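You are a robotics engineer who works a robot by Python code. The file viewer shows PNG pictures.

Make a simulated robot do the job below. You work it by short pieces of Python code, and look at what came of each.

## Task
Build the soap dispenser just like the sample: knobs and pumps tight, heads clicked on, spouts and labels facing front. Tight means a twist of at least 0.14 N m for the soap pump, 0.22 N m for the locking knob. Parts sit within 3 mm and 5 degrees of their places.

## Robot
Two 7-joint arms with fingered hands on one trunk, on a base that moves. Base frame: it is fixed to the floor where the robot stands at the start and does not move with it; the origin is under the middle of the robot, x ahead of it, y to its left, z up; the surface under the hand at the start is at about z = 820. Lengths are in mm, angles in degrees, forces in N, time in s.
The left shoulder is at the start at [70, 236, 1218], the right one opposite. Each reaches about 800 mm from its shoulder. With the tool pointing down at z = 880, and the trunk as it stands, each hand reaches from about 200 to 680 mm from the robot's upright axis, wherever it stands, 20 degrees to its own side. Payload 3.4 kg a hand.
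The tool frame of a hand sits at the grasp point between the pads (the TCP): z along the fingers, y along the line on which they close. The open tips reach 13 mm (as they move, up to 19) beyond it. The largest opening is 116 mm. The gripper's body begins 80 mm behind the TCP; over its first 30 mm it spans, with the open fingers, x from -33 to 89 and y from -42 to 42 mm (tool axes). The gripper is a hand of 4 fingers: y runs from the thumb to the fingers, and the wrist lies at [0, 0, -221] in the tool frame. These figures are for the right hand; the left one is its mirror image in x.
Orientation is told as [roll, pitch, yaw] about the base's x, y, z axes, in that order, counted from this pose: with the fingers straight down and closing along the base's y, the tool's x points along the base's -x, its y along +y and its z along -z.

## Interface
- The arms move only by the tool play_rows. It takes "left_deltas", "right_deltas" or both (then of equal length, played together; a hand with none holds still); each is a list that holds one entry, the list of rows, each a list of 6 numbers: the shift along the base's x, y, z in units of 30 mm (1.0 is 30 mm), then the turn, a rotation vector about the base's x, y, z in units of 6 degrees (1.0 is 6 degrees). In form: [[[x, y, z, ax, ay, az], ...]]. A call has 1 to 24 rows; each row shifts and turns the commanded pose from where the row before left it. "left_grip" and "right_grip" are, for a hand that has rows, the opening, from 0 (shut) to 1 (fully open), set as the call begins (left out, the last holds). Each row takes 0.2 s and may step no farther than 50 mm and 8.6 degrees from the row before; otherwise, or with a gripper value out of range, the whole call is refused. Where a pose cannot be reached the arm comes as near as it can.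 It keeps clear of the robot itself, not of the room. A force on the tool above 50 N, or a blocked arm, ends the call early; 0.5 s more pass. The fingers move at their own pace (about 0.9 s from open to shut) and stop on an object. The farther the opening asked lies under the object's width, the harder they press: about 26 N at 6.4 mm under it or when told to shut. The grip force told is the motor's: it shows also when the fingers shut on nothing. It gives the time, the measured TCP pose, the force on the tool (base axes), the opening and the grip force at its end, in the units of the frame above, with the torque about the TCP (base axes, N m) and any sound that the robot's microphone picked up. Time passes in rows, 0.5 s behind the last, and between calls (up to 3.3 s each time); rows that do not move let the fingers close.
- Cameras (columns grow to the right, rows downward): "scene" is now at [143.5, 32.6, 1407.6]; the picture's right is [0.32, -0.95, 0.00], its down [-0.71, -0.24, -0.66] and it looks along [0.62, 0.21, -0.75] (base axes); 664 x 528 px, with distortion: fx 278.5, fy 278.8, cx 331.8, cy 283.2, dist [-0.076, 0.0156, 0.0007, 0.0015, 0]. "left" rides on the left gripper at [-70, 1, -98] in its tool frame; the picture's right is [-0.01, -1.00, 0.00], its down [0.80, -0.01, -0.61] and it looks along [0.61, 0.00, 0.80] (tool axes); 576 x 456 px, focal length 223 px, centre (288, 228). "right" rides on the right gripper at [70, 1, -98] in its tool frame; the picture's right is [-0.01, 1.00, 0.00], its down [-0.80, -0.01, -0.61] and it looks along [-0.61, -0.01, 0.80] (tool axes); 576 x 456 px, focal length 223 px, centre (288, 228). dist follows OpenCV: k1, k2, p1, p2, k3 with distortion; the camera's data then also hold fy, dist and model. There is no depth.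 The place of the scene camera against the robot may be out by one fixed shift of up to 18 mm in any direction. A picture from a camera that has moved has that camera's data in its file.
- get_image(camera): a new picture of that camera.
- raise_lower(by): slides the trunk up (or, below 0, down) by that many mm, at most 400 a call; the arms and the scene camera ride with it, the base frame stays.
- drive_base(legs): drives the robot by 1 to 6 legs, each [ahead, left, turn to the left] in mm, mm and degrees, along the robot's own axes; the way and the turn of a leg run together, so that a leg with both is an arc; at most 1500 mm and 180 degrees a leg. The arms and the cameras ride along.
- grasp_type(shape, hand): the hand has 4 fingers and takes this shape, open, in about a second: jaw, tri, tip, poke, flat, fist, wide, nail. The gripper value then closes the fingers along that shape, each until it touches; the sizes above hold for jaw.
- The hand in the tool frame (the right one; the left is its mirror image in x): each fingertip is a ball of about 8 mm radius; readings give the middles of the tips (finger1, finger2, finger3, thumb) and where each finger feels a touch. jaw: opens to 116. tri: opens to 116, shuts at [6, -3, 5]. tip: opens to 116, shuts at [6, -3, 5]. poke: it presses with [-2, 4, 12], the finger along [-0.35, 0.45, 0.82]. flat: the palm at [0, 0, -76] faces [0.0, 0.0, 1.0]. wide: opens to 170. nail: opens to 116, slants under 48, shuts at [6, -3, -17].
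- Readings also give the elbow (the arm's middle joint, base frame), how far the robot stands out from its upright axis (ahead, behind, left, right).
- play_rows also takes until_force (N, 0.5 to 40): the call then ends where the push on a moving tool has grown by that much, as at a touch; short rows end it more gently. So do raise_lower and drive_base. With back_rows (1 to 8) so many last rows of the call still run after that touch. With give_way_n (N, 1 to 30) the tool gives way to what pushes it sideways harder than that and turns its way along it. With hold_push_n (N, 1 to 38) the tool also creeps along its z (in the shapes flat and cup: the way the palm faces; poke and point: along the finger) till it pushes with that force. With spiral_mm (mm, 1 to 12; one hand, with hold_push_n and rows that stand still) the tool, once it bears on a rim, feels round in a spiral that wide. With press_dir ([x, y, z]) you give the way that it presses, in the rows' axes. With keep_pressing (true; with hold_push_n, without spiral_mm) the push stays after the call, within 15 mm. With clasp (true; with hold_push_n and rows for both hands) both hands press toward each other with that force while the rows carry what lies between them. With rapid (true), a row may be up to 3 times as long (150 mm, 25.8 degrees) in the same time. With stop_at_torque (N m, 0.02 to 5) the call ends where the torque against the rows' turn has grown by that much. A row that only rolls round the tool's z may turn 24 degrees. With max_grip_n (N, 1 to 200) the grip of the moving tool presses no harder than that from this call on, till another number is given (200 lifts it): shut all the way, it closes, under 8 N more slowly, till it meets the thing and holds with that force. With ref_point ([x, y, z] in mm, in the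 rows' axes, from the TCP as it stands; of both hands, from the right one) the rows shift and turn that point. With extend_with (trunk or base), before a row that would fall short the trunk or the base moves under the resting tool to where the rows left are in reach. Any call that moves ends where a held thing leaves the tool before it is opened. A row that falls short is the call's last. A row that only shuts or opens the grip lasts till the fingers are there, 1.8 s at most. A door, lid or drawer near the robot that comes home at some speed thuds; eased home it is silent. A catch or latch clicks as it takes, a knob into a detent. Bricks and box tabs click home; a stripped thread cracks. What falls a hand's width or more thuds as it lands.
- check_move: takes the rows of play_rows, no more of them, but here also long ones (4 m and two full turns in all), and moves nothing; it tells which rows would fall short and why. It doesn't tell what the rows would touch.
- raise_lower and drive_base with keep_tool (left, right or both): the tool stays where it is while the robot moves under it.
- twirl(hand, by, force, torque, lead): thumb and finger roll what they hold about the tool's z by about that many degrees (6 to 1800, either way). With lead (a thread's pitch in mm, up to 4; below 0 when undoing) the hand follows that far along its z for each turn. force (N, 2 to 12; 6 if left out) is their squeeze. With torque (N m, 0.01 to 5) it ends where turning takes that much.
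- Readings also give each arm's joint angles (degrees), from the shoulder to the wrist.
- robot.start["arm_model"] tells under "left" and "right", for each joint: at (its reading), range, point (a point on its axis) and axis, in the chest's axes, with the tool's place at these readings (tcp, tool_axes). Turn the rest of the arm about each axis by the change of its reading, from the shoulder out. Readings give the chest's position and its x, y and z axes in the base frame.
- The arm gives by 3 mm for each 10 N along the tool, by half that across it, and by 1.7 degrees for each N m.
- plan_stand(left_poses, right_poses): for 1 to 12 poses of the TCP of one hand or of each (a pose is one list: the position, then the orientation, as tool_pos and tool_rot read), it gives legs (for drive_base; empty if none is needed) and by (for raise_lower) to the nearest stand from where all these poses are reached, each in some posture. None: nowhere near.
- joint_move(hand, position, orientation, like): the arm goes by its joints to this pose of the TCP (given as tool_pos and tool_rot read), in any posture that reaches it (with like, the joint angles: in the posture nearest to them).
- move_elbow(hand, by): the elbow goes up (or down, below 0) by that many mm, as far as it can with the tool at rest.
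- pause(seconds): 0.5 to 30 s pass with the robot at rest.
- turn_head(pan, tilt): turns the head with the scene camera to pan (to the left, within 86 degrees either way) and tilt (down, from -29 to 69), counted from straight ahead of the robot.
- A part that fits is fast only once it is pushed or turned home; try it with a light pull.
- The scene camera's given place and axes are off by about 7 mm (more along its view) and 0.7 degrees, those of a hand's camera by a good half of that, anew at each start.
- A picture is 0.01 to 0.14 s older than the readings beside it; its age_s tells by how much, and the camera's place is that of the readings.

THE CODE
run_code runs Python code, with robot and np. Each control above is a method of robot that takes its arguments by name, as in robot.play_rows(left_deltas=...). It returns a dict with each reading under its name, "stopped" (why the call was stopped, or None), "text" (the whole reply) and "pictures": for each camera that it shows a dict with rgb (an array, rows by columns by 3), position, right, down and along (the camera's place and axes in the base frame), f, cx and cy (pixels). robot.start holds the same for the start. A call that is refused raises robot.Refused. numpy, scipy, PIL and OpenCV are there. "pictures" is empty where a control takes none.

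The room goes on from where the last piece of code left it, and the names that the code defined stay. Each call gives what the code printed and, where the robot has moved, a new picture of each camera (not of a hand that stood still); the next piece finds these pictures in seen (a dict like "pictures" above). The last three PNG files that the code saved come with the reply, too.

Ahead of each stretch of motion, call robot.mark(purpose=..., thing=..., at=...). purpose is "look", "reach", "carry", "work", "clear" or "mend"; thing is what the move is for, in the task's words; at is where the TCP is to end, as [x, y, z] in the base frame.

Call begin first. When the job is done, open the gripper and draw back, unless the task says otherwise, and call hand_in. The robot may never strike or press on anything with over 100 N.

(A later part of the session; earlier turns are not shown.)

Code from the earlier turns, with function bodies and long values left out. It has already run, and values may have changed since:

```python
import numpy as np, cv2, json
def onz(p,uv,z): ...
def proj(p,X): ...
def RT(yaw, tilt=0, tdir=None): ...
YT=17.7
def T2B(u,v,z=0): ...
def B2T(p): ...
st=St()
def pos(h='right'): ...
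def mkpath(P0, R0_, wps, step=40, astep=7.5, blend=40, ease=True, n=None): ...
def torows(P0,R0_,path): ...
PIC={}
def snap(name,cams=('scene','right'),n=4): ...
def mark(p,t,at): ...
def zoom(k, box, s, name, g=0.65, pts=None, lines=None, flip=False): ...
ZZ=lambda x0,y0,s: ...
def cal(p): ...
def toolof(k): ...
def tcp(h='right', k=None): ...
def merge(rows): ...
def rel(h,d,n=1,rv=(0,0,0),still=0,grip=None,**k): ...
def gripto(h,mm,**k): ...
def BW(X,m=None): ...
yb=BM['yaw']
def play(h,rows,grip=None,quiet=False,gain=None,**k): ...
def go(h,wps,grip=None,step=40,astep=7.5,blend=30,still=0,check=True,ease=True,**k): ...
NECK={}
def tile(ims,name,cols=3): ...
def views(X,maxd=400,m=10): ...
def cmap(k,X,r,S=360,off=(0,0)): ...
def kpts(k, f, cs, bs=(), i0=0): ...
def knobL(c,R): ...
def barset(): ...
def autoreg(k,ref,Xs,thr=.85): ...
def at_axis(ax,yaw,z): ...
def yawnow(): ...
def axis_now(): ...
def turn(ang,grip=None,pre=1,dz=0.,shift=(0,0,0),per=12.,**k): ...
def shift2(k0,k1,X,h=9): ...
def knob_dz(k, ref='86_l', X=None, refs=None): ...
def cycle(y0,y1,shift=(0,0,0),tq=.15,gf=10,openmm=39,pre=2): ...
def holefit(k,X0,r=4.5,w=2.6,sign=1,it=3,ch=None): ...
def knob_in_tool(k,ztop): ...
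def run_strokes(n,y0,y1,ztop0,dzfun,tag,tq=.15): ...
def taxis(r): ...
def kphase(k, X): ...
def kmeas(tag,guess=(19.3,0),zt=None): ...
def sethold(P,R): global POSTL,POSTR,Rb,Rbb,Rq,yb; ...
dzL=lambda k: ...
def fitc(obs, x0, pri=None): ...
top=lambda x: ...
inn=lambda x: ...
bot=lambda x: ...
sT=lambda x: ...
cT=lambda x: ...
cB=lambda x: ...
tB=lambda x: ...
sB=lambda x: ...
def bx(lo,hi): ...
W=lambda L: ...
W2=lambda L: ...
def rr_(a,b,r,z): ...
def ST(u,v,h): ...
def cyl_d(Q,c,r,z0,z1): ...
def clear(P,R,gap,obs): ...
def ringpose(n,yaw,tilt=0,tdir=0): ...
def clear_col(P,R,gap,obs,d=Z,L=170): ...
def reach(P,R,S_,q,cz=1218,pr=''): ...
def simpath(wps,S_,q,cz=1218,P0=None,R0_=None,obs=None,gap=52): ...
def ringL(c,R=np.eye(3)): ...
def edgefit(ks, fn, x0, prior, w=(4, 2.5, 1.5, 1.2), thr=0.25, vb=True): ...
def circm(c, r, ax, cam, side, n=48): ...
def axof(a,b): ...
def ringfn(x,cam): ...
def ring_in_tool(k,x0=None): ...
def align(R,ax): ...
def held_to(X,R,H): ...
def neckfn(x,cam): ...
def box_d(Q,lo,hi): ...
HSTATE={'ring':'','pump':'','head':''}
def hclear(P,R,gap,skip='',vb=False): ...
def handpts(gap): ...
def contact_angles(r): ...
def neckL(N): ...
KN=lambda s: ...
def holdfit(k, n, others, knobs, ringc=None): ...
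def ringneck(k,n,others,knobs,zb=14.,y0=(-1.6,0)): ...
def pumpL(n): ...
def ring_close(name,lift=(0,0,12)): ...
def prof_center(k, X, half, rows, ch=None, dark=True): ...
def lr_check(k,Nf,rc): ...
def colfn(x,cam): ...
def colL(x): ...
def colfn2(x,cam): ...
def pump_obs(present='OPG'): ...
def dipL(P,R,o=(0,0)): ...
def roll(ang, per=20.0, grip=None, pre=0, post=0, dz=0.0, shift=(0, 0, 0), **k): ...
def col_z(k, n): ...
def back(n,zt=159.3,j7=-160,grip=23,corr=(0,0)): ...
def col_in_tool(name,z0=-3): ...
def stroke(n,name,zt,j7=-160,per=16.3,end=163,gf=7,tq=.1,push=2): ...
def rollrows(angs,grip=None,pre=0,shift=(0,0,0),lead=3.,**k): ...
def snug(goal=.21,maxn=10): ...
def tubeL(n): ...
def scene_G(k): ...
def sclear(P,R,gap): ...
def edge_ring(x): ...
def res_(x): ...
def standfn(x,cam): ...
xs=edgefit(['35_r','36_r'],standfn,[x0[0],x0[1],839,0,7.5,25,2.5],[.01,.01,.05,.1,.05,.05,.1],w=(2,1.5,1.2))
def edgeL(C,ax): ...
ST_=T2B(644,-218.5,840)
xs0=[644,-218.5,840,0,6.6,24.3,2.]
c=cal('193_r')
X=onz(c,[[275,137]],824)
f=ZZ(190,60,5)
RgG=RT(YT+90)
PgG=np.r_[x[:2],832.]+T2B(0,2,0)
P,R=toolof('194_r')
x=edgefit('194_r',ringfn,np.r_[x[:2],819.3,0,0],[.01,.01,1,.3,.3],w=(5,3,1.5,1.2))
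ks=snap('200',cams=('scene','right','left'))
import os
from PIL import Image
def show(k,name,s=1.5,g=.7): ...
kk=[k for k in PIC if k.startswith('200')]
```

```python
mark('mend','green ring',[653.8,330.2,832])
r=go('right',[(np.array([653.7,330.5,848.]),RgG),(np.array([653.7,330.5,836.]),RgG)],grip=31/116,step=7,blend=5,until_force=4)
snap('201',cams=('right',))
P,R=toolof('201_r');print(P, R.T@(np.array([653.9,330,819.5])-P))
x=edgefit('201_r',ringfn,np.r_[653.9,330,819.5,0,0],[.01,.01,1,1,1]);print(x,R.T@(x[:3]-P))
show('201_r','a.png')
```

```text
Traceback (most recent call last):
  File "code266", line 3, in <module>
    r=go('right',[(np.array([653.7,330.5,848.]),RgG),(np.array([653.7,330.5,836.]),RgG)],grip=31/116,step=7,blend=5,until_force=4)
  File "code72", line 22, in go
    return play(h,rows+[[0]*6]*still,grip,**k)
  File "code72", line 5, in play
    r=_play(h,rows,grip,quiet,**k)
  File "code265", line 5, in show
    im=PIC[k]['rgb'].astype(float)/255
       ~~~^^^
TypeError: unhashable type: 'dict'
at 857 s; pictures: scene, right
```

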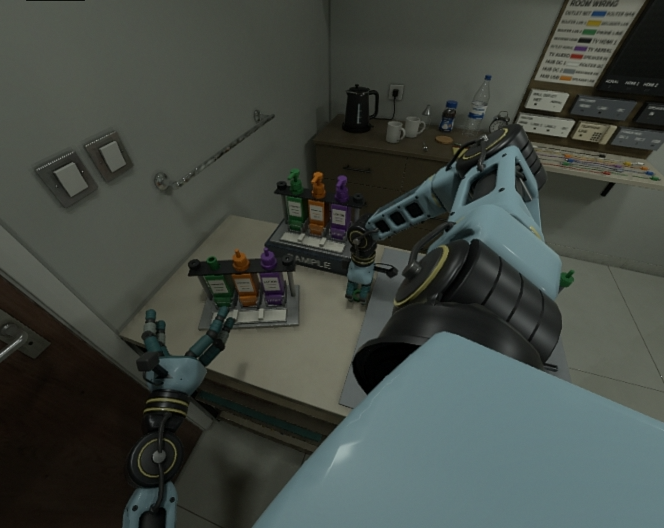

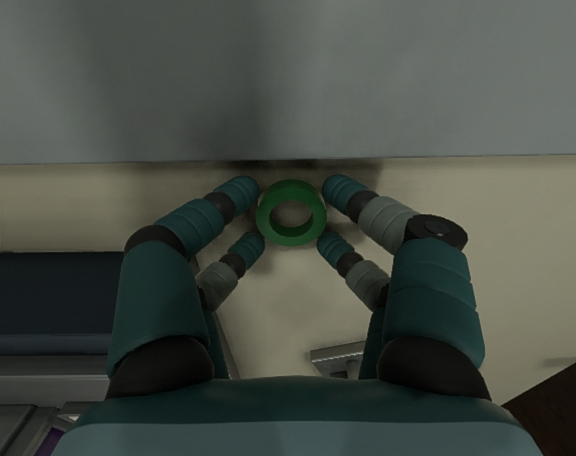

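```python
pv=show
src=open('lib.py').read()
i=src.index('def show(');j=src.index('def mkpath(')
exec(src[i:j])
show(st.last)
st.cmd=(np.array([653.7,330.5,836.]),RgG)
snap('201',cams=('right',))
P,R=toolof('201_r');print(P, R.T@(np.array([653.9,330,819.5])-P))
x=edgefit('201_r',ringfn,np.r_[653.9,330,819.5,0,0],[.01,.01,1,1,1]);print(x,R.T@(x[:3]-P))
pv('201_r','a.png')
```

```text
R t 856.6 stop: None pos=[653.7, 329.0, 835.9] rot=[-0.1, 0.3, 107.6] force=[-0.1, 0.2, -0.6] torque=[-0.01, 0.02, -0.01] gap=31.7 force=0.1 joint angles=[24.6, 95.1, -71.5, 91.9, -85.8, 43.4, 74.6]
    | right joints allow a turn about the tool's z of: [90.0, -240.0]
[655.01 330.1  835.48] [-0.36  1.13 15.98]
edgefit [654.75 330.13 819.86   0.31  -0.45] n 135 med 0.12
[654.75 330.13 819.86   0.31  -0.45] [-0.22  0.28 15.63]
at 857 s; pictures: a.png
```

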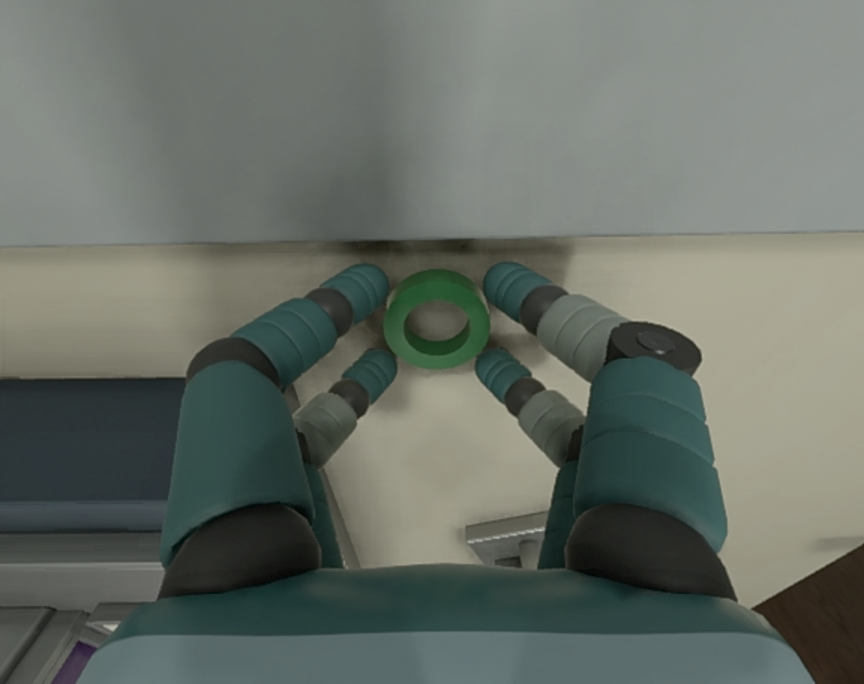

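```python
r=rel('right',(0,0,-6),n=3,until_force=2.5)
r=play('right',[[0]*6]*3,hold_push_n=3.5)
r=play('right',[[0]*6]*4,grip=8/116,hold_push_n=3.5,max_grip_n=4.5)
print(r['right_fingertips'],r.get('right_touch'))
snap('202',cams=('right',))
P,R=toolof('202_r')
x=edgefit('202_r',ringfn,np.r_[654.75,330.1,819.8,0,0],[.01,.01,1,1,1]);print(x,R.T@(x[:3]-P))
pv('202_r','a.png')
```

```text
R t 857.8 stop: stopped in row 3 (right hand): the force on the tool changed by as much as was asked; the commanded pose now lies on the row's line, as far along as the tool got pos=[654.6, 330.1, 834.3] rot=[-0.1, 0.3, 107.5] force=[-0.3, 0.0, 0.5] torque=[0.0, 0.0, 0.02] gap=32.1 force=0.1 joint angles=[24.5, 94.7, -71.4, 91.4, -85.8, 43.4, 74.4]
    | right joints allow a turn about the tool's z of: [90.0, -240.0]
    | stopped in row 3 (right hand): the force on the tool changed by as much as was asked; the commanded pose now lies on the row's line, as far along as the tool got
R t 858.5 stop: None pos=[654.1, 329.9, 834.1] rot=[-0.2, 0.2, 107.5] force=[1.5, 1.1, 4.6] torque=[0.03, 0.03, -0.02] gap=32.0 force=0.0 joint angles=[24.5, 94.6, -71.4, 91.4, -85.9, 43.2, 74.5]
    | left_mean force: [0.18, 0.08, -0.05]
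    | right_mean force: [0.83, 0.2, 2.09]
    | right_touch: [[17.1, 25.0, 13.5], [-20.2, 24.5, 12.8], [-19.9, -26.4, 13.4], -]
    | right joints allow a turn about the tool's z of: [90.0, -240.0]
R t 859.8 stop: None pos=[654.4, 328.8, 832.5] rot=[-0.2, 0.3, 107.5] force=[0.3, 0.4, 2.9] torque=[0.0, -0.04, -0.03] gap=21.6 force=4.2 joint angles=[24.4, 94.6, -71.5, 91.4, -86.0, 43.2, 74.6]
    | left_mean force: [-0.27, 0.23, 0.24]
    | right_mean force: [0.39, 0.13, 2.49]
    | right_touch: [[14.5, 14.1, 6.0], [-15.5, 10.8, 3.4], [-17.4, -15.9, 6.6], [14.9, -12.7, 4.7]]
    | right joints allow a turn about the tool's z of: [90.0, -240.0]
[[19.8, 17.1, 3.9], [-19.4, 13.5, 3.4], [-18.8, -19.2, 3.4], [19.5, -16.4, 4.2]] [[14.5, 14.1, 6.0], [-15.5, 10.8, 3.4], [-17.4, -15.9, 6.6], [14.9, -12.7, 4.7]]
edgefit [653.4  330.11 819.65   0.41  -0.33] n 132 med 0.15
[653.4  330.11 819.65   0.41  -0.33] [ 0.28 -0.76 12.67]
at 860 s; pictures: scene, right, a.png
```

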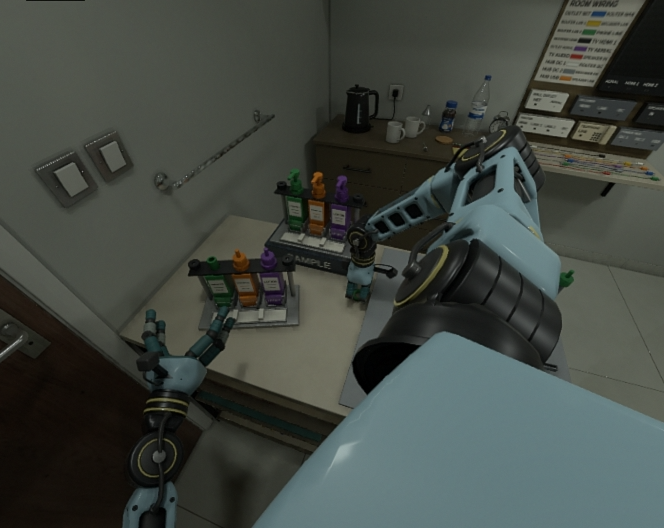

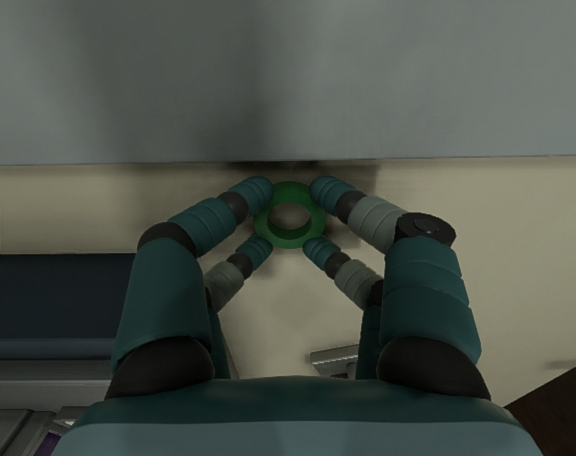

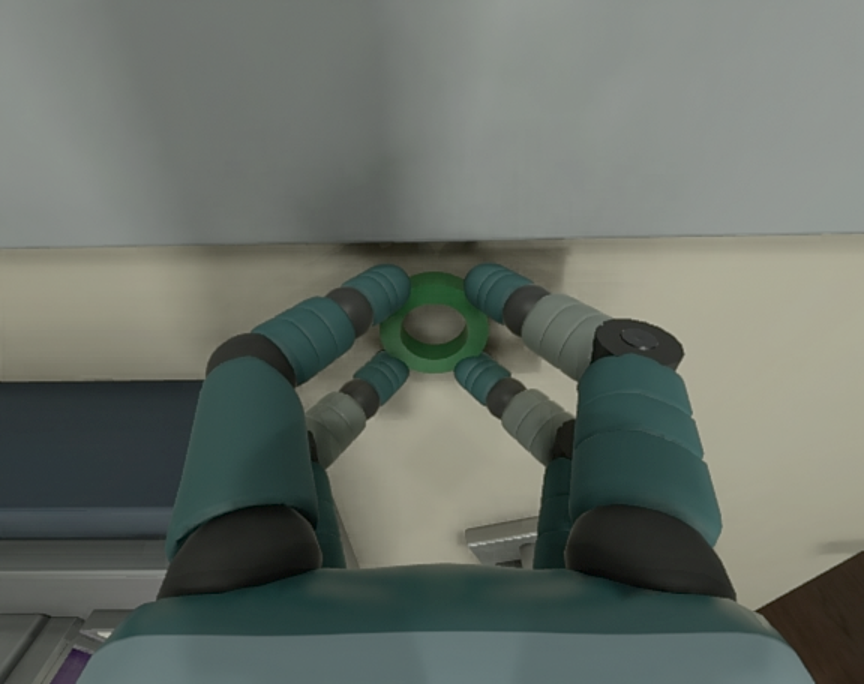

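```python
ST1=T2B(644,-218.5,840)
mark('mend','green ring',[ST1[0],ST1[1],853])
r=rel('right',(2,-7,24),n=4)
print(r['right_fingertips'],r.get('right_touch'))
snap('203',cams=('right','scene'))
P,R=toolof('203_r')
x=edgefit('203_r',ringfn,np.r_[P+R@[0.28,-.76,12.7],0,0],[.01,.01,.1,.1,.1]);print(x,R.T@(x[:3]-P))
pv('203_r','a.png')
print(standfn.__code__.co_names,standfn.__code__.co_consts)
print(ST_, xs, xs0)
```

```text
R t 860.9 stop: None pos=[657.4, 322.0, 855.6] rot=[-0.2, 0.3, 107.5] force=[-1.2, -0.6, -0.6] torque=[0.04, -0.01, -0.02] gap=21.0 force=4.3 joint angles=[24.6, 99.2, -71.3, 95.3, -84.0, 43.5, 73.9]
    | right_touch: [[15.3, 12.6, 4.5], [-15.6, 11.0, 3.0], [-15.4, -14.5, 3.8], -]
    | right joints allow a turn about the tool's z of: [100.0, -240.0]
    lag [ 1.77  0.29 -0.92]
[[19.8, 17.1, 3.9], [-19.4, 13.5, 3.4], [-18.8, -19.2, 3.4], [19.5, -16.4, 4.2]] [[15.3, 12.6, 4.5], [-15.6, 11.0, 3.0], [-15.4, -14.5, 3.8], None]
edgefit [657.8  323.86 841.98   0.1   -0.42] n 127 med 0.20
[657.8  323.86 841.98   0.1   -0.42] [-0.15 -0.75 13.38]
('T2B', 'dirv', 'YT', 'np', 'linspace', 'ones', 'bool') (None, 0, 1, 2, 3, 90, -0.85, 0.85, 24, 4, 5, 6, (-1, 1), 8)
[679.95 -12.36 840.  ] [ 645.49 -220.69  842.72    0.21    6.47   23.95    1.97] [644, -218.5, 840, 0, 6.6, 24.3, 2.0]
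at 861 s; pictures: scene, right, a.png
```

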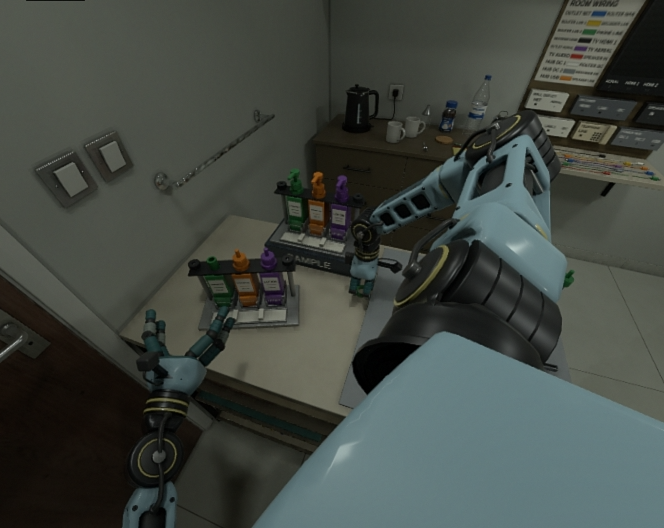

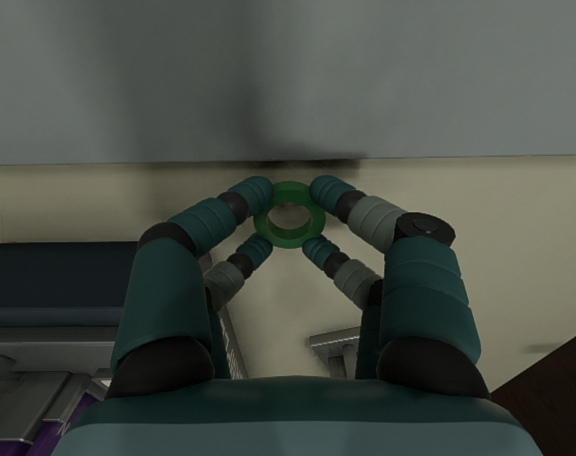

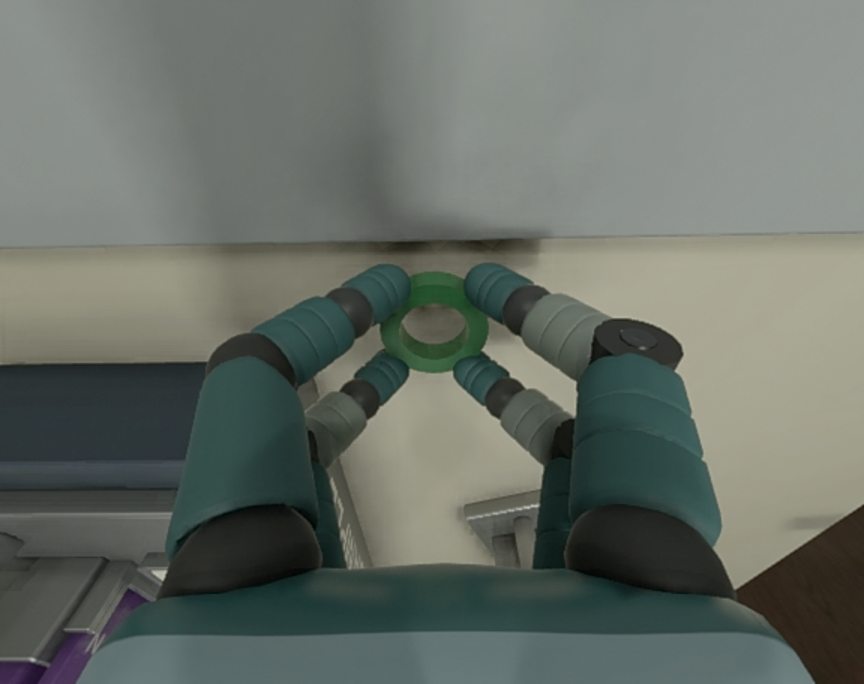

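```python
ks=[k for k in PIC if k.endswith('_s')]
print(ks[-40:])
def vis(k,X):
    uv=proj(PIC[k],np.array([X]))[0];return uv
for k in ks[-40:]:
    s=PIC[k]['state'];print(k,s['right_tool_pos'],s['head pan, tilt'],np.round(vis(k,T2B(660,-100,830))))
```

```text
['0_s', '1_s', '2_s', '6_s', '7_s', '8_s', '10_s', '47_s', '48_s', '50_s', '52_s', '53_s', '56_s', '58_s', '59_s', '66_s', '69_s', '74_s', '77_s', '78_s', '81_s', '101_s', '111_s', '112_s', '113_s', '115_s', '124_s', '125_s', '131_s', '141_s', '153_s', '184_s', '189_s', '190_s', '193_s', '200_s', '203_s']
0_s [410.3, -25.7, 1199.2] [18.9, 48.7] 367.0
1_s [206.3, -457.4, 1051.4] [18.9, 48.7] 367.0
2_s [584.6, -133.0, 1051.7] [-38.0, 50.0] 354.0
6_s [496.8, 224.2, 1036.4] [-38.0, 50.0] 354.0
7_s [406.4, 497.8, 1038.0] [-38.0, 50.0] 465.0
8_s [412.9, 522.4, 866.9] [-38.0, 50.0] 465.0
10_s [663.8, -18.7, 913.0] [-38.0, 50.0] 464.0
47_s [422.2, 623.1, 936.0] [-38.0, 50.0] 465.0
48_s [489.6, 150.3, 968.6] [-38.0, 50.0] 464.0
50_s [467.0, 573.9, 990.7] [-38.0, 50.0] 465.0
52_s [493.1, 497.1, 1038.0] [-38.0, 50.0] 436.0
53_s [794.4, -118.2, 1021.0] [-38.0, 50.0] 435.0
56_s [515.9, 521.2, 992.7] [-38.0, 50.0] 436.0
58_s [516.1, 521.2, 1024.6] [-38.0, 50.0] 435.0
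59_s [732.9, 118.4, 861.3] [-38.0, 50.0] 435.0
66_s [636.7, 157.9, 904.5] [-38.0, 50.0] 435.0
69_s [563.4, 299.4, 844.6] [-38.0, 50.0] 435.0
74_s [438.1, 607.7, 1001.1] [-38.0, 50.0] 436.0
77_s [434.5, 608.5, 1018.2] [-38.0, 50.0] 436.0
78_s [670.2, 249.9, 869.3] [-38.0, 50.0] 435.0
81_s [566.8, 482.1, 995.5] [-38.0, 50.0] 435.0
101_s [560.5, 471.0, 973.0] [-38.0, 50.0] 435.0
111_s [546.4, 462.1, 1021.3] [-38.0, 50.0] 435.0
112_s [527.1, 541.6, 1021.8] [-38.0, 50.0] 466.0
113_s [455.2, 90.4, 873.5] [-38.0, 50.0] 466.0
115_s [369.5, 663.1, 997.3] [-38.0, 50.0] 467.0
124_s [374.4, 673.7, 1030.1] [-38.0, 50.0] 467.0
125_s [207.2, 627.4, 1030.0] [-60.0, 47.9] 421.0
131_s [623.5, 350.3, 1012.1] [-60.0, 47.9] 420.0
141_s [513.3, 499.0, 1037.1] [-60.0, 47.9] 420.0
153_s [864.5, -36.0, 1134.8] [-60.0, 47.9] 407.0
184_s [929.3, -42.7, 870.7] [-60.0, 47.9] 429.0
189_s [491.6, 529.9, 1049.2] [-60.0, 47.9] 430.0
190_s [637.5, 446.4, 891.5] [-60.0, 47.9] 430.0
193_s [627.7, 326.9, 891.3] [-60.0, 47.9] 430.0
200_s [651.5, 335.0, 859.8] [-60.0, 47.9] 430.0
203_s [657.4, 322.0, 855.6] [-60.0, 47.9] 430.0
at 861 s; pictures: none, as the robot has not moved
```

```python
def pvz(k,box,s,name,g=.6,pts=None):
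    im=PIC[k]['rgb'].astype(float)/255
    im=(np.clip(im,0,1)**g*255).astype(np.uint8)
    I=Image.fromarray(im).crop(box);I=I.resize((int(I.width*s),int(I.height*s)),Image.BICUBIC)
    if pts is not None:
        from PIL import ImageDraw
        d=ImageDraw.Draw(I)
        for X in pts:
            uv=np.array(proj(PIC[k],np.array(X))).ravel()
            x,y=(uv[0]+.5-box[0])*s,(uv[1]+.5-box[1])*s
            d.ellipse([x-2,y-2,x+2,y+2],outline=(255,0,0))
    I.save(name)
path=[T2B(723+(644-723)*t,108+(-218-108)*t,840) for t in np.linspace(0,1,12)]
pvz('125_s',(300,150,664,450),3,'a.png',pts=path)
pvz('124_s',(300,150,664,450),3,'b.png',pts=path)
```

```text
at 861 s; pictures: a.png, b.png
```

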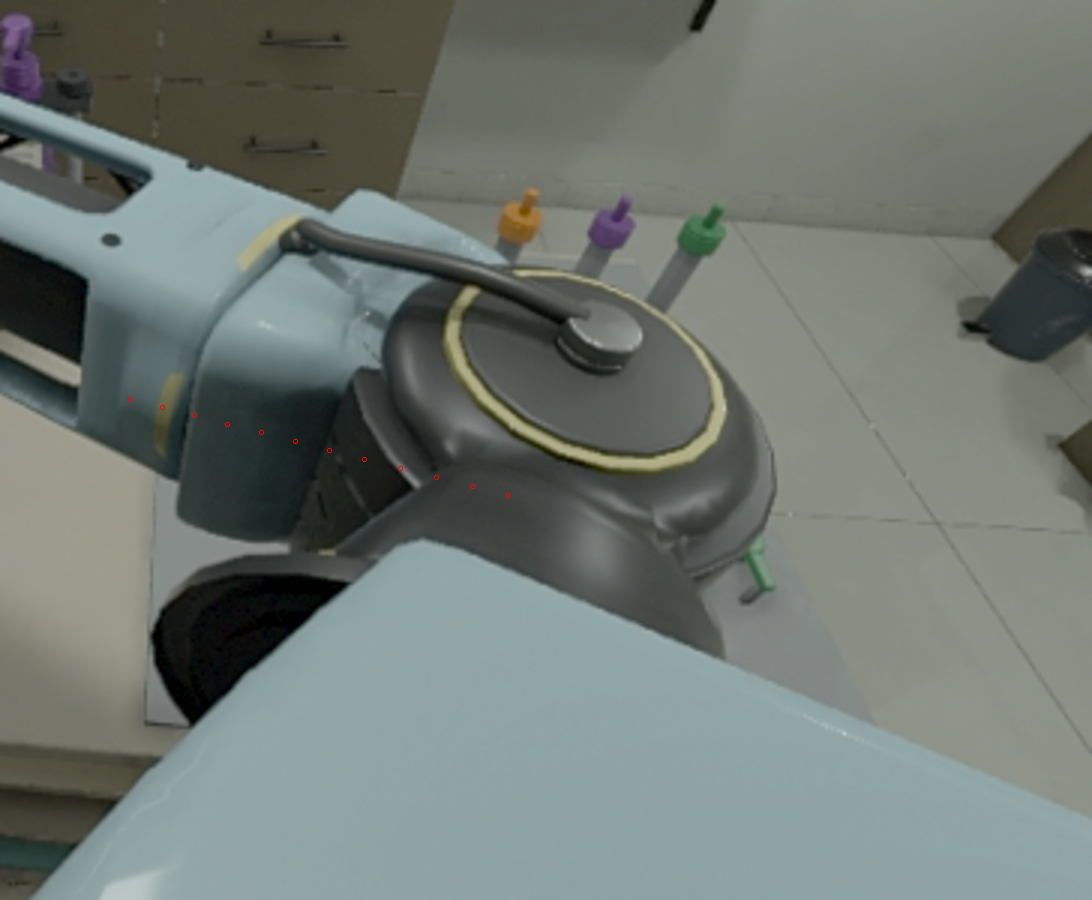

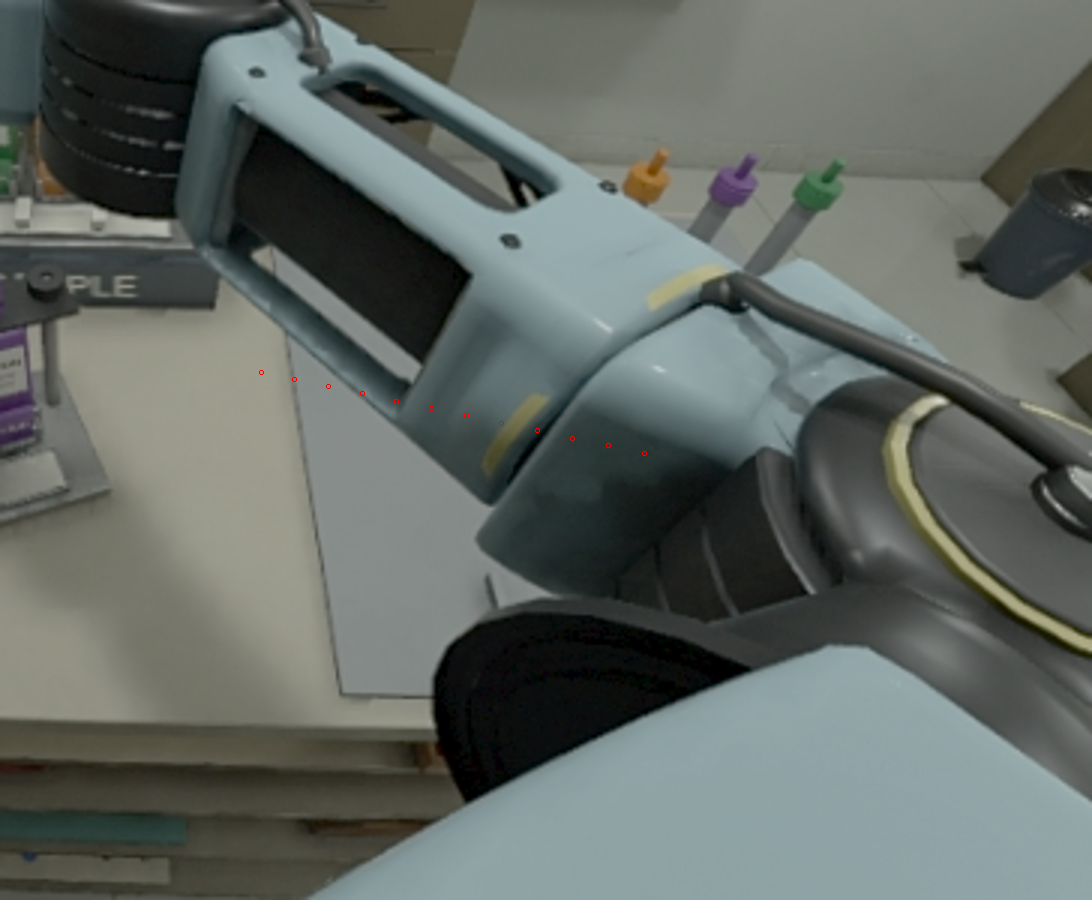

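```python
pvz('1_s',(200,120,664,480),2.5,'a.png',pts=path)
pvz('113_s',(300,150,664,450),3,'b.png',pts=path)
kr=[k for k in PIC if k.endswith('_r')][-30:]
for k in kr: print(k, B2T(PIC[k]['state']['right_tool_pos']).round(), np.round(PIC[k]['state']['right_tool_rot']))
```

```text
169_r [ 811. -220. 1007.] [   0.   -0. -130.]
170_r [ 814. -216.  974.] [   0.   -0. -130.]
171_r [ 813. -219.  973.] [   0.   -0. -130.]
172_r [ 814. -218. 1144.] [   0.   -0. -130.]
173_r [ 620.  407. 1135.] [ -0.   0. -51.]
174_r [ 618.  402. 1014.] [ -0.   0. -51.]
175_r [620. 402. 990.] [ 0.  0. 29.]
176_r [618. 402. 992.] [-0.  0. -8.]
177_r [619. 403. 990.] [-0.  0. -7.]
178_r [617. 403. 986.] [ 0.  0. 32.]
179_r [616. 402. 989.] [ 0.  0. -6.]
180_r [618. 403. 987.] [   0.   -0. -166.]
181_r [618. 404. 987.] [   0.   -0. -174.]
182_r [ 617.  405. 1039.] [   0.   -0. -172.]
183_r [ 870. -323. 1023.] [-0.  0. 29.]
184_r [ 872. -323.  871.] [ 0.  0. 29.]
185_r [ 871. -323.  843.] [-0.  0. 29.]
186_r [ 870. -323.  853.] [-0.  0. 29.]
187_r [ 870. -284.  995.] [-0.  0. 29.]
188_r [ 629.  355. 1049.] [  0.   0. 127.]
189_r [ 629.  355. 1049.] [  0.   0. 127.]
190_r [743. 231. 892.] [   0.    0. -166.]
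191_r [751. 234. 863.] [   0.    0. -166.]
192_r [742. 232. 866.] [   0.    0. -166.]
193_r [697. 121. 891.] [   9.    0. -163.]
194_r [723. 121. 860.] [  0.   0. 108.]
200_r [723. 121. 860.] [  0.   0. 108.]
201_r [723. 115. 836.] [ -0.   0. 108.]
202_r [723. 114. 832.] [ -0.   0. 108.]
203_r [724. 107. 856.] [ -0.   0. 108.]
at 861 s; pictures: a.png, b.png
```

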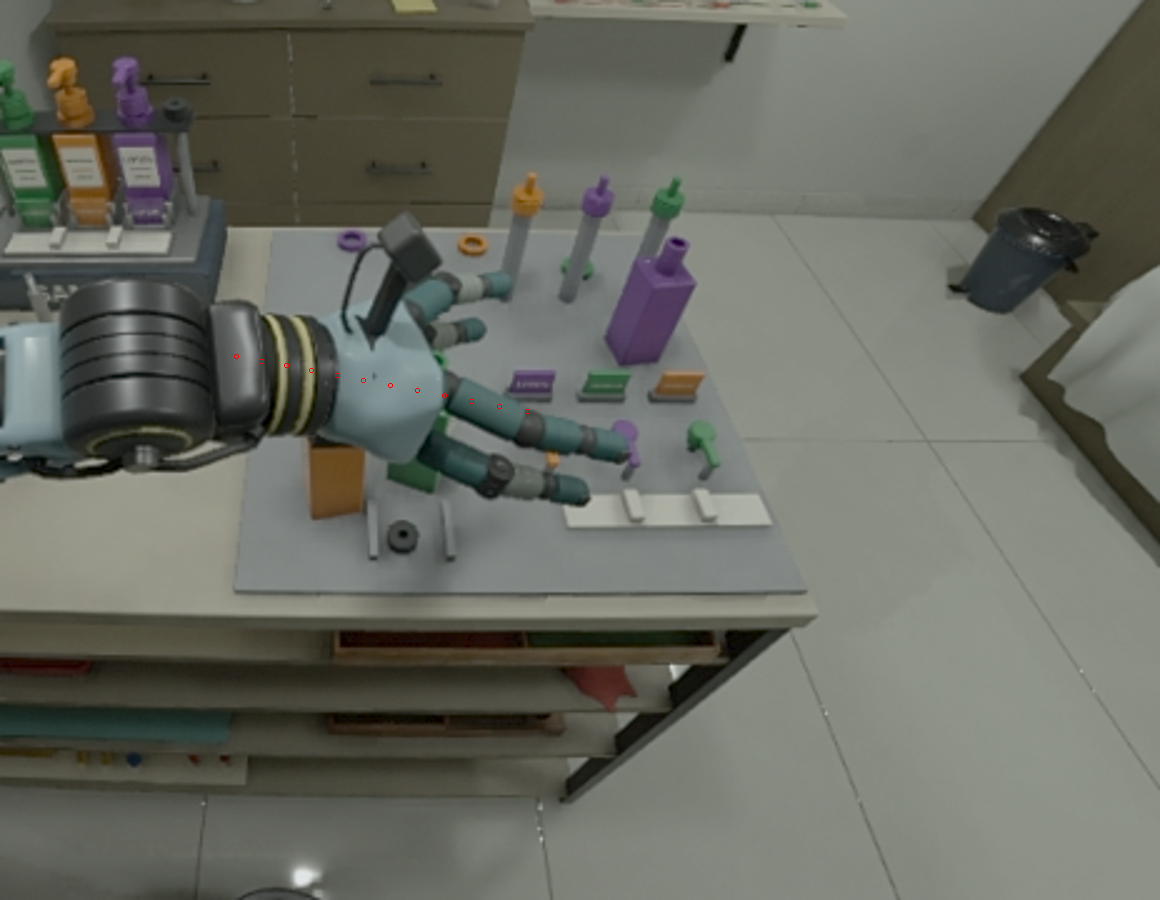

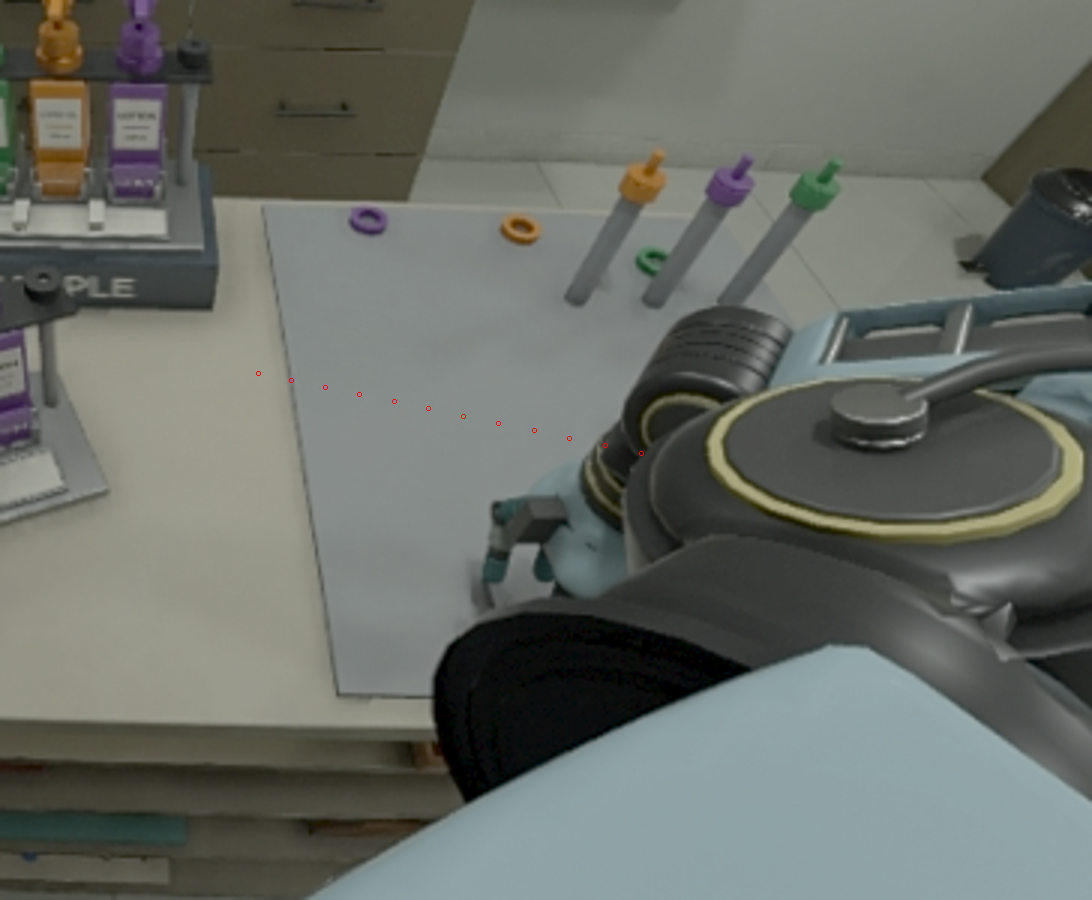

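```python
tgt=T2B(644,-218.5,862)
wps=[(T2B(700,-20,858),RgG),(tgt,RgG)]
P,R=st.cmd
rows=torows(P,R,mkpath(P,R,wps,step=15.5,blend=60))
print(len(rows),robot.check_move(right_deltas=[merge(rows)])['text'][:400])
r=go('right',wps,step=15.5,blend=60)
print(r['right_fingertips'],r.get('right_touch'))
snap('204',cams=('right',))
P,R=toolof('204_r')
x=edgefit('204_r',ringfn,np.r_[P+R@[0,-.76,13.4],0,0],[.01,.01,.1,.1,.1]);print(x,R.T@(x[:3]-P),B2T(x[:3]))
pv('204_r','a.png')
```

```text
23 every row is in reach
right fingertips at the last pose, as now bent (base frame): [[670.0, -36.0, 857.0], [661.0, 1.0, 858.0], [692.0, 11.0, 857.0], [701.0, -26.0, 857.0]]
R t 866.3 stop: None pos=[679.6, -12.8, 862.0] rot=[0.0, -0.2, 107.7] force=[0.4, 0.5, 0.0] torque=[0.02, -0.03, 0.0] gap=21.3 force=4.5 joint angles=[52.0, 134.7, -135.0, 107.9, -58.8, 16.5, 15.2]
    | right_touch: [[14.4, 11.8, 3.7], [-15.1, 10.7, 3.0], [-15.4, -14.1, 3.8], -]
    | right joints allow a turn about the tool's z of: [260.0, -200.0]
    lag [ 0.07 -0.08  0.26]
[[19.8, 17.1, 3.9], [-19.4, 13.5, 3.4], [-19.4, -17.7, 4.5], [19.5, -16.4, 4.2]] [[14.4, 11.8, 3.7], [-15.1, 10.7, 3.0], [-15.4, -14.1, 3.8], None]
edgefit [681.26 -11.95 849.46   0.8   -0.47] n 130 med 0.14
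[681.26 -11.95 849.46   0.8   -0.47] [ 0.17 -0.83 13.06] [ 645.38 -218.51  849.46]
at 866 s; pictures: scene, right, a.png
```

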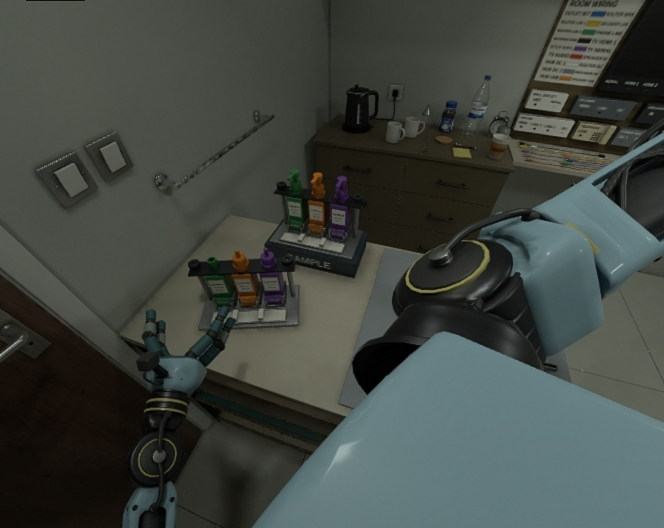

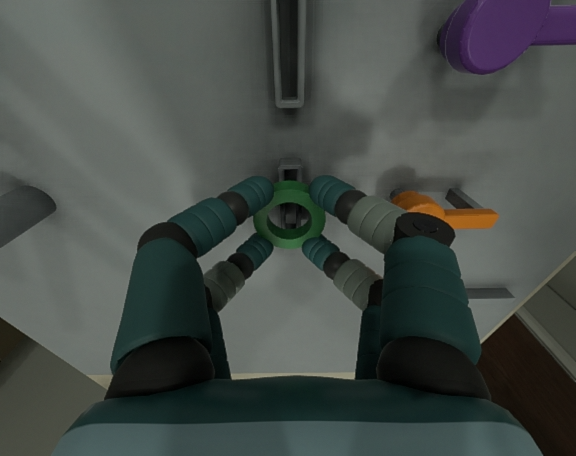

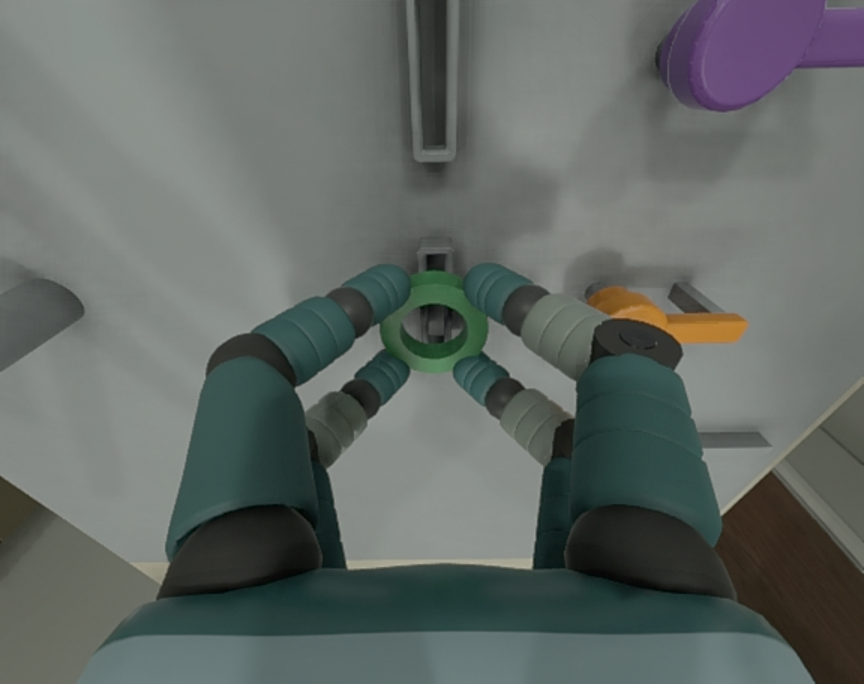

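```python
k='204_r'
for uv in [(279.5,158.5),(300.5,158.5),(276,106),(303,106)]:
    print(B2T(onz(PIC[k],uv,840)).round(1))
r=rel('right',T2B(-.8,0,-6),n=2)
r=rel('right',(0,0,-6),n=4,until_force=2)
print(r['right_fingertips'],r.get('right_touch'))
snap('205',cams=('right',))
P,R=toolof('205_r')
x=edgefit('205_r',ringfn,np.r_[P+R@[0,-.76,13.],0,0],[.01,.01,.1,.1,.1]);print(x,R.T@(x[:3]-P),B2T(x[:3]))
pv('205_r','a.png')
```

```text
[ 648.6 -244.5  840. ]
[ 637.1 -244.4  840. ]
[ 649.4 -270.   840. ]
[ 636.6 -269.8  840. ]
R t 867.2 stop: None pos=[678.8, -11.7, 855.1] rot=[0.0, -0.2, 107.7] force=[-0.2, 0.2, -0.2] torque=[-0.01, -0.04, -0.03] gap=21.3 force=4.3 joint angles=[52.5, 133.2, -136.1, 107.3, -58.7, 15.4, 15.7]
    | right_touch: [[14.8, 12.0, 3.9], [-15.2, 11.2, 3.7], [-15.0, -13.8, 3.8], -]
    | right joints allow a turn about the tool's z of: [260.0, -200.0]
    lag [-0.63  1.2  -1.01]
R t 868.5 stop: stopped in row 4 (right hand): the force on the tool changed by as much as was asked; the commanded pose now lies on the row's line, as far along as the tool got pos=[680.9, -11.8, 852.1] rot=[0.0, -0.2, 107.7] force=[0.0, 0.4, 0.0] torque=[0.0, 0.02, -0.01] gap=21.3 force=4.7 joint angles=[53.2, 132.8, -136.7, 106.6, -58.5, 15.3, 15.5]
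    | right_touch: [[15.1, 12.2, 4.6], [-15.6, 11.7, 2.7], [-15.0, -14.2, 4.2], [15.0, -13.4, 3.9]]
    | right joints allow a turn about the tool's z of: [260.0, -200.0]
    | stopped in row 4 (right hand): the force on the tool changed by as much as was asked; the commanded pose now lies on the row's line, as far along as the tool got
[[19.8, 17.1, 3.9], [-19.4, 13.5, 3.4], [-19.4, -17.7, 4.5], [19.5, -16.4, 4.2]] [[15.1, 12.2, 4.6], [-15.6, 11.7, 2.7], [-15.0, -14.2, 4.2], [15.0, -13.4, 3.9]]
edgefit [680.78 -11.42 841.27  -0.33  -0.52] n 129 med 0.12
[680.78 -11.42 841.27  -0.33  -0.52] [ 0.   -0.94 12.89] [ 645.08 -217.86  841.27]
at 868 s; pictures: scene, right, a.png
```

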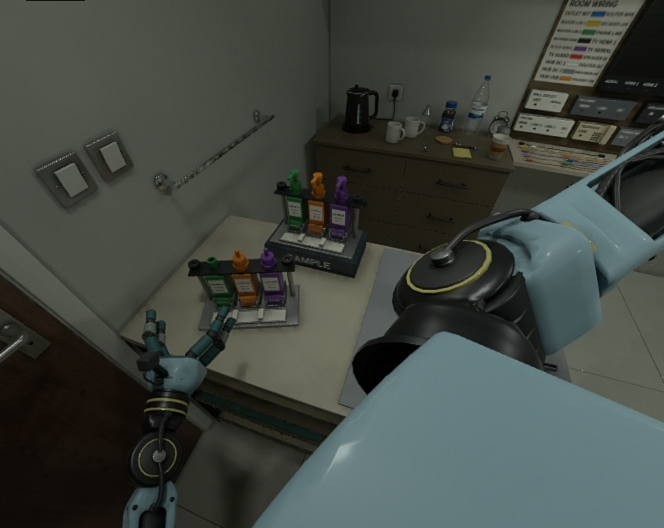

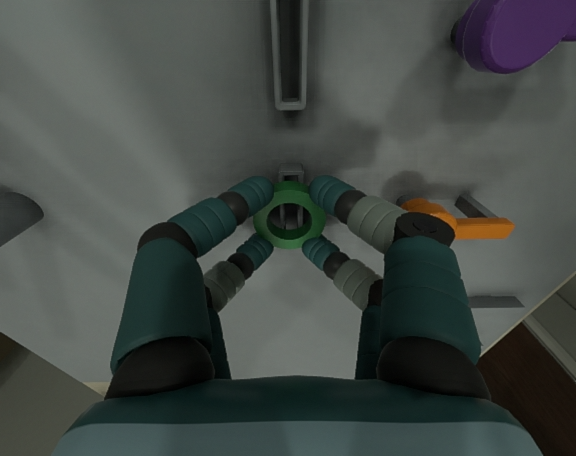

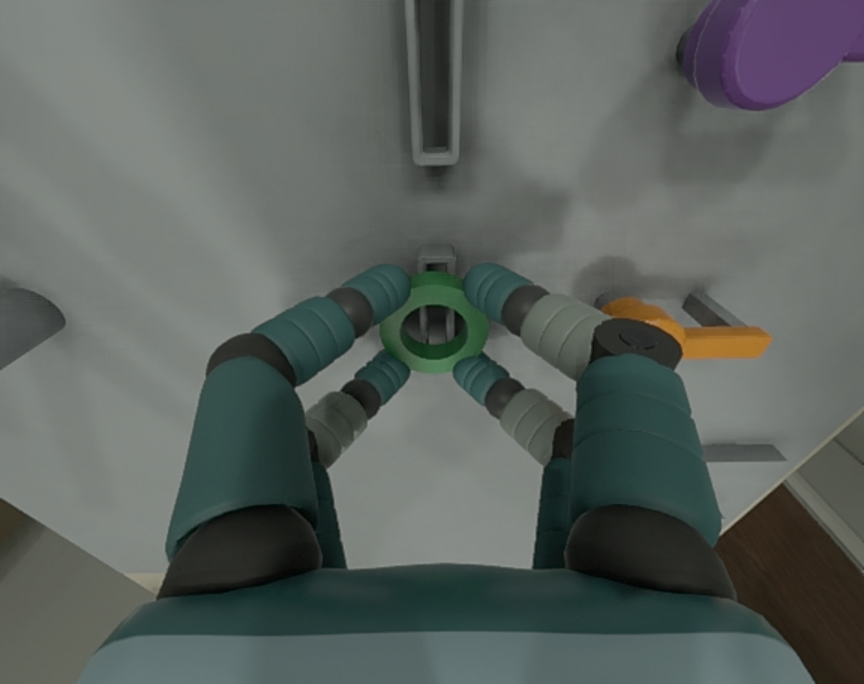

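```python
r=gripto('right',29)
print(r['right_fingertips'],r.get('right_touch'))
r=rel('right',T2B(-.3,0,-4.3),n=2)
snap('206',cams=('right',))
P,R=toolof('206_r')
x=edgefit('206_r',ringfn,np.r_[P+R@[0,-.76,8.5],0,0],[.01,.01,.1,.1,.1]);print(x,R.T@(x[:3]-P),B2T(x[:3]))
pv('206_r','a.png')
```

```text
R t 869.7 stop: None pos=[680.8, -11.8, 851.9] rot=[0.0, -0.2, 107.7] force=[-1.4, 0.5, -0.2] torque=[-0.04, -0.02, 0.02] gap=28.3 force=0.0 joint angles=[53.2, 132.7, -136.7, 106.6, -58.5, 15.3, 15.5]
    | left_mean force: [0.02, -0.18, -0.28]
    | right_mean force: [0.18, -0.15, 0.28]
    | right joints allow a turn about the tool's z of: [260.0, -200.0]
    lag [-0.11 -0.01 -0.2 ]
[[17.8, 21.5, 3.8], [-19.0, 21.9, 4.2], [-19.5, -21.7, 5.0], [18.5, -22.2, 4.9]] None
R t 870.6 stop: None pos=[678.5, -13.2, 848.0] rot=[0.0, -0.2, 107.7] force=[0.7, 0.1, -0.3] torque=[0.0, 0.02, 0.01] gap=30.1 force=0.1 joint angles=[53.5, 131.8, -137.5, 106.4, -58.5, 14.4, 15.8]
    | right joints allow a turn about the tool's z of: [260.0, -200.0]
    lag [-1.7  -0.59 -0.72]
edgefit [680.15 -12.2  840.58  -0.4    0.21] n 135 med 0.12
[680.15 -12.2  840.58  -0.4    0.21] [ 1.04 -1.59  7.65] [ 644.24 -218.42  840.58]
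at 871 s; pictures: scene, right, a.png
```

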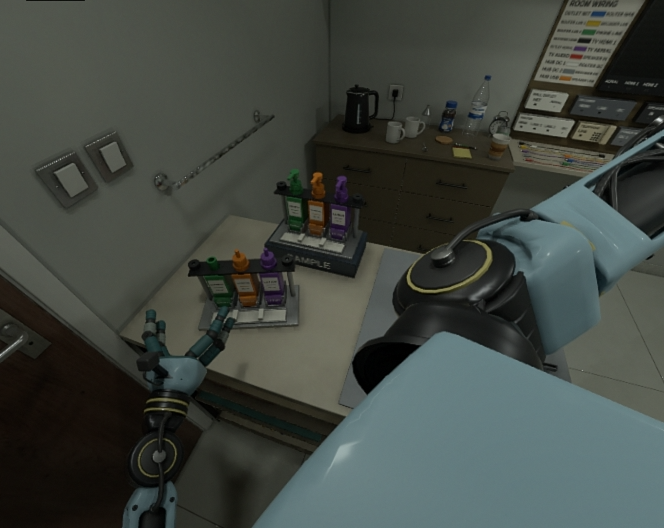

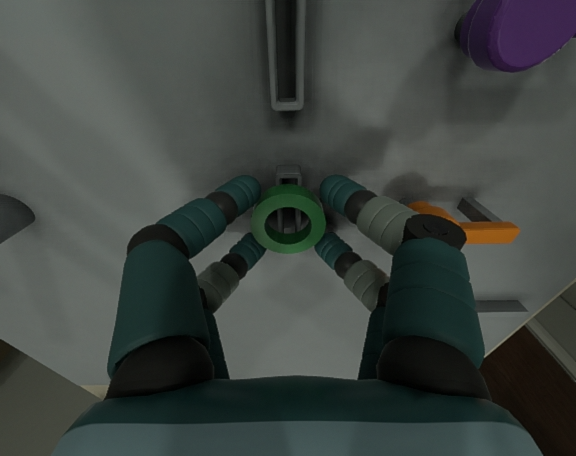

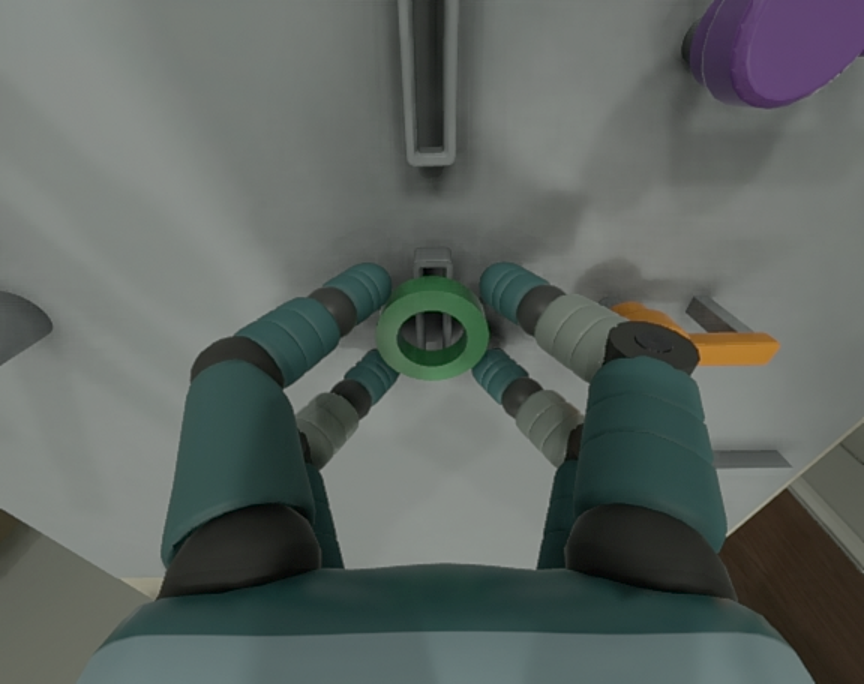

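```python
mark('reach','green ring',pos())
r=play('right',[[0]*6]*3,grip=8/116,max_grip_n=5)
print(r['right_fingertips'],r.get('right_touch'))
snap('207',cams=('right',))
P,R=toolof('207_r')
x=edgefit('207_r',ringfn,np.r_[P+R@[0,-.76,7.7],0,0],[.01,.01,.1,.1,.1]);print(x,R.T@(x[:3]-P),B2T(x[:3]))
pv('207_r','a.png')
print(NECK, yb, BW, HSTATE)
```

```text
R t 871.9 stop: None pos=[678.4, -13.0, 847.9] rot=[0.0, -0.2, 107.7] force=[0.8, 0.6, 0.1] torque=[-0.01, -0.02, 0.0] gap=19.3 force=5.6 joint angles=[53.5, 131.8, -137.5, 106.4, -58.5, 14.3, 15.9]
    | left_mean force: [-0.08, 0.05, 0.13]
    | right_mean force: [-0.29, -0.13, -0.14]
    | right_touch: [[14.9, 13.1, 3.5], [-16.0, 10.8, 3.0], [-15.2, -12.7, 3.7], [15.9, -10.8, 3.7]]
    | right joints allow a turn about the tool's z of: [260.0, -200.0]
    lag [-1.23 -0.15 -0.57]
[[18.5, 17.0, 3.6], [-18.6, 14.7, 3.1], [-19.3, -18.3, 4.7], [18.5, -13.2, 3.1]] [[14.9, 13.1, 3.5], [-16.0, 10.8, 3.0], [-15.2, -12.7, 3.7], [15.9, -10.8, 3.7]]
edgefit [678.31 -11.59 841.08  -1.01   0.97] n 133 med 0.14
[678.31 -11.59 841.08  -1.01   0.97] [ 0.2  -0.09  7.04] [ 642.68 -217.27  841.08]
{'G': array([ -0.28,  68.7 , 153.77]), 'O': array([  0.45,  -0.76, 154.09]), 'P': array([  0.13, -70.15, 153.95]), 'L': array([  0.18, 117.72, 139.01]), 'R': array([  -0.03, -117.52,  139.14])} 39.16014616257226 <function BW at 0x7f37c35ed760> {'ring': 'PO', 'pump': 'PO', 'head': ''}
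at 872 s; pictures: scene, right, a.png
```

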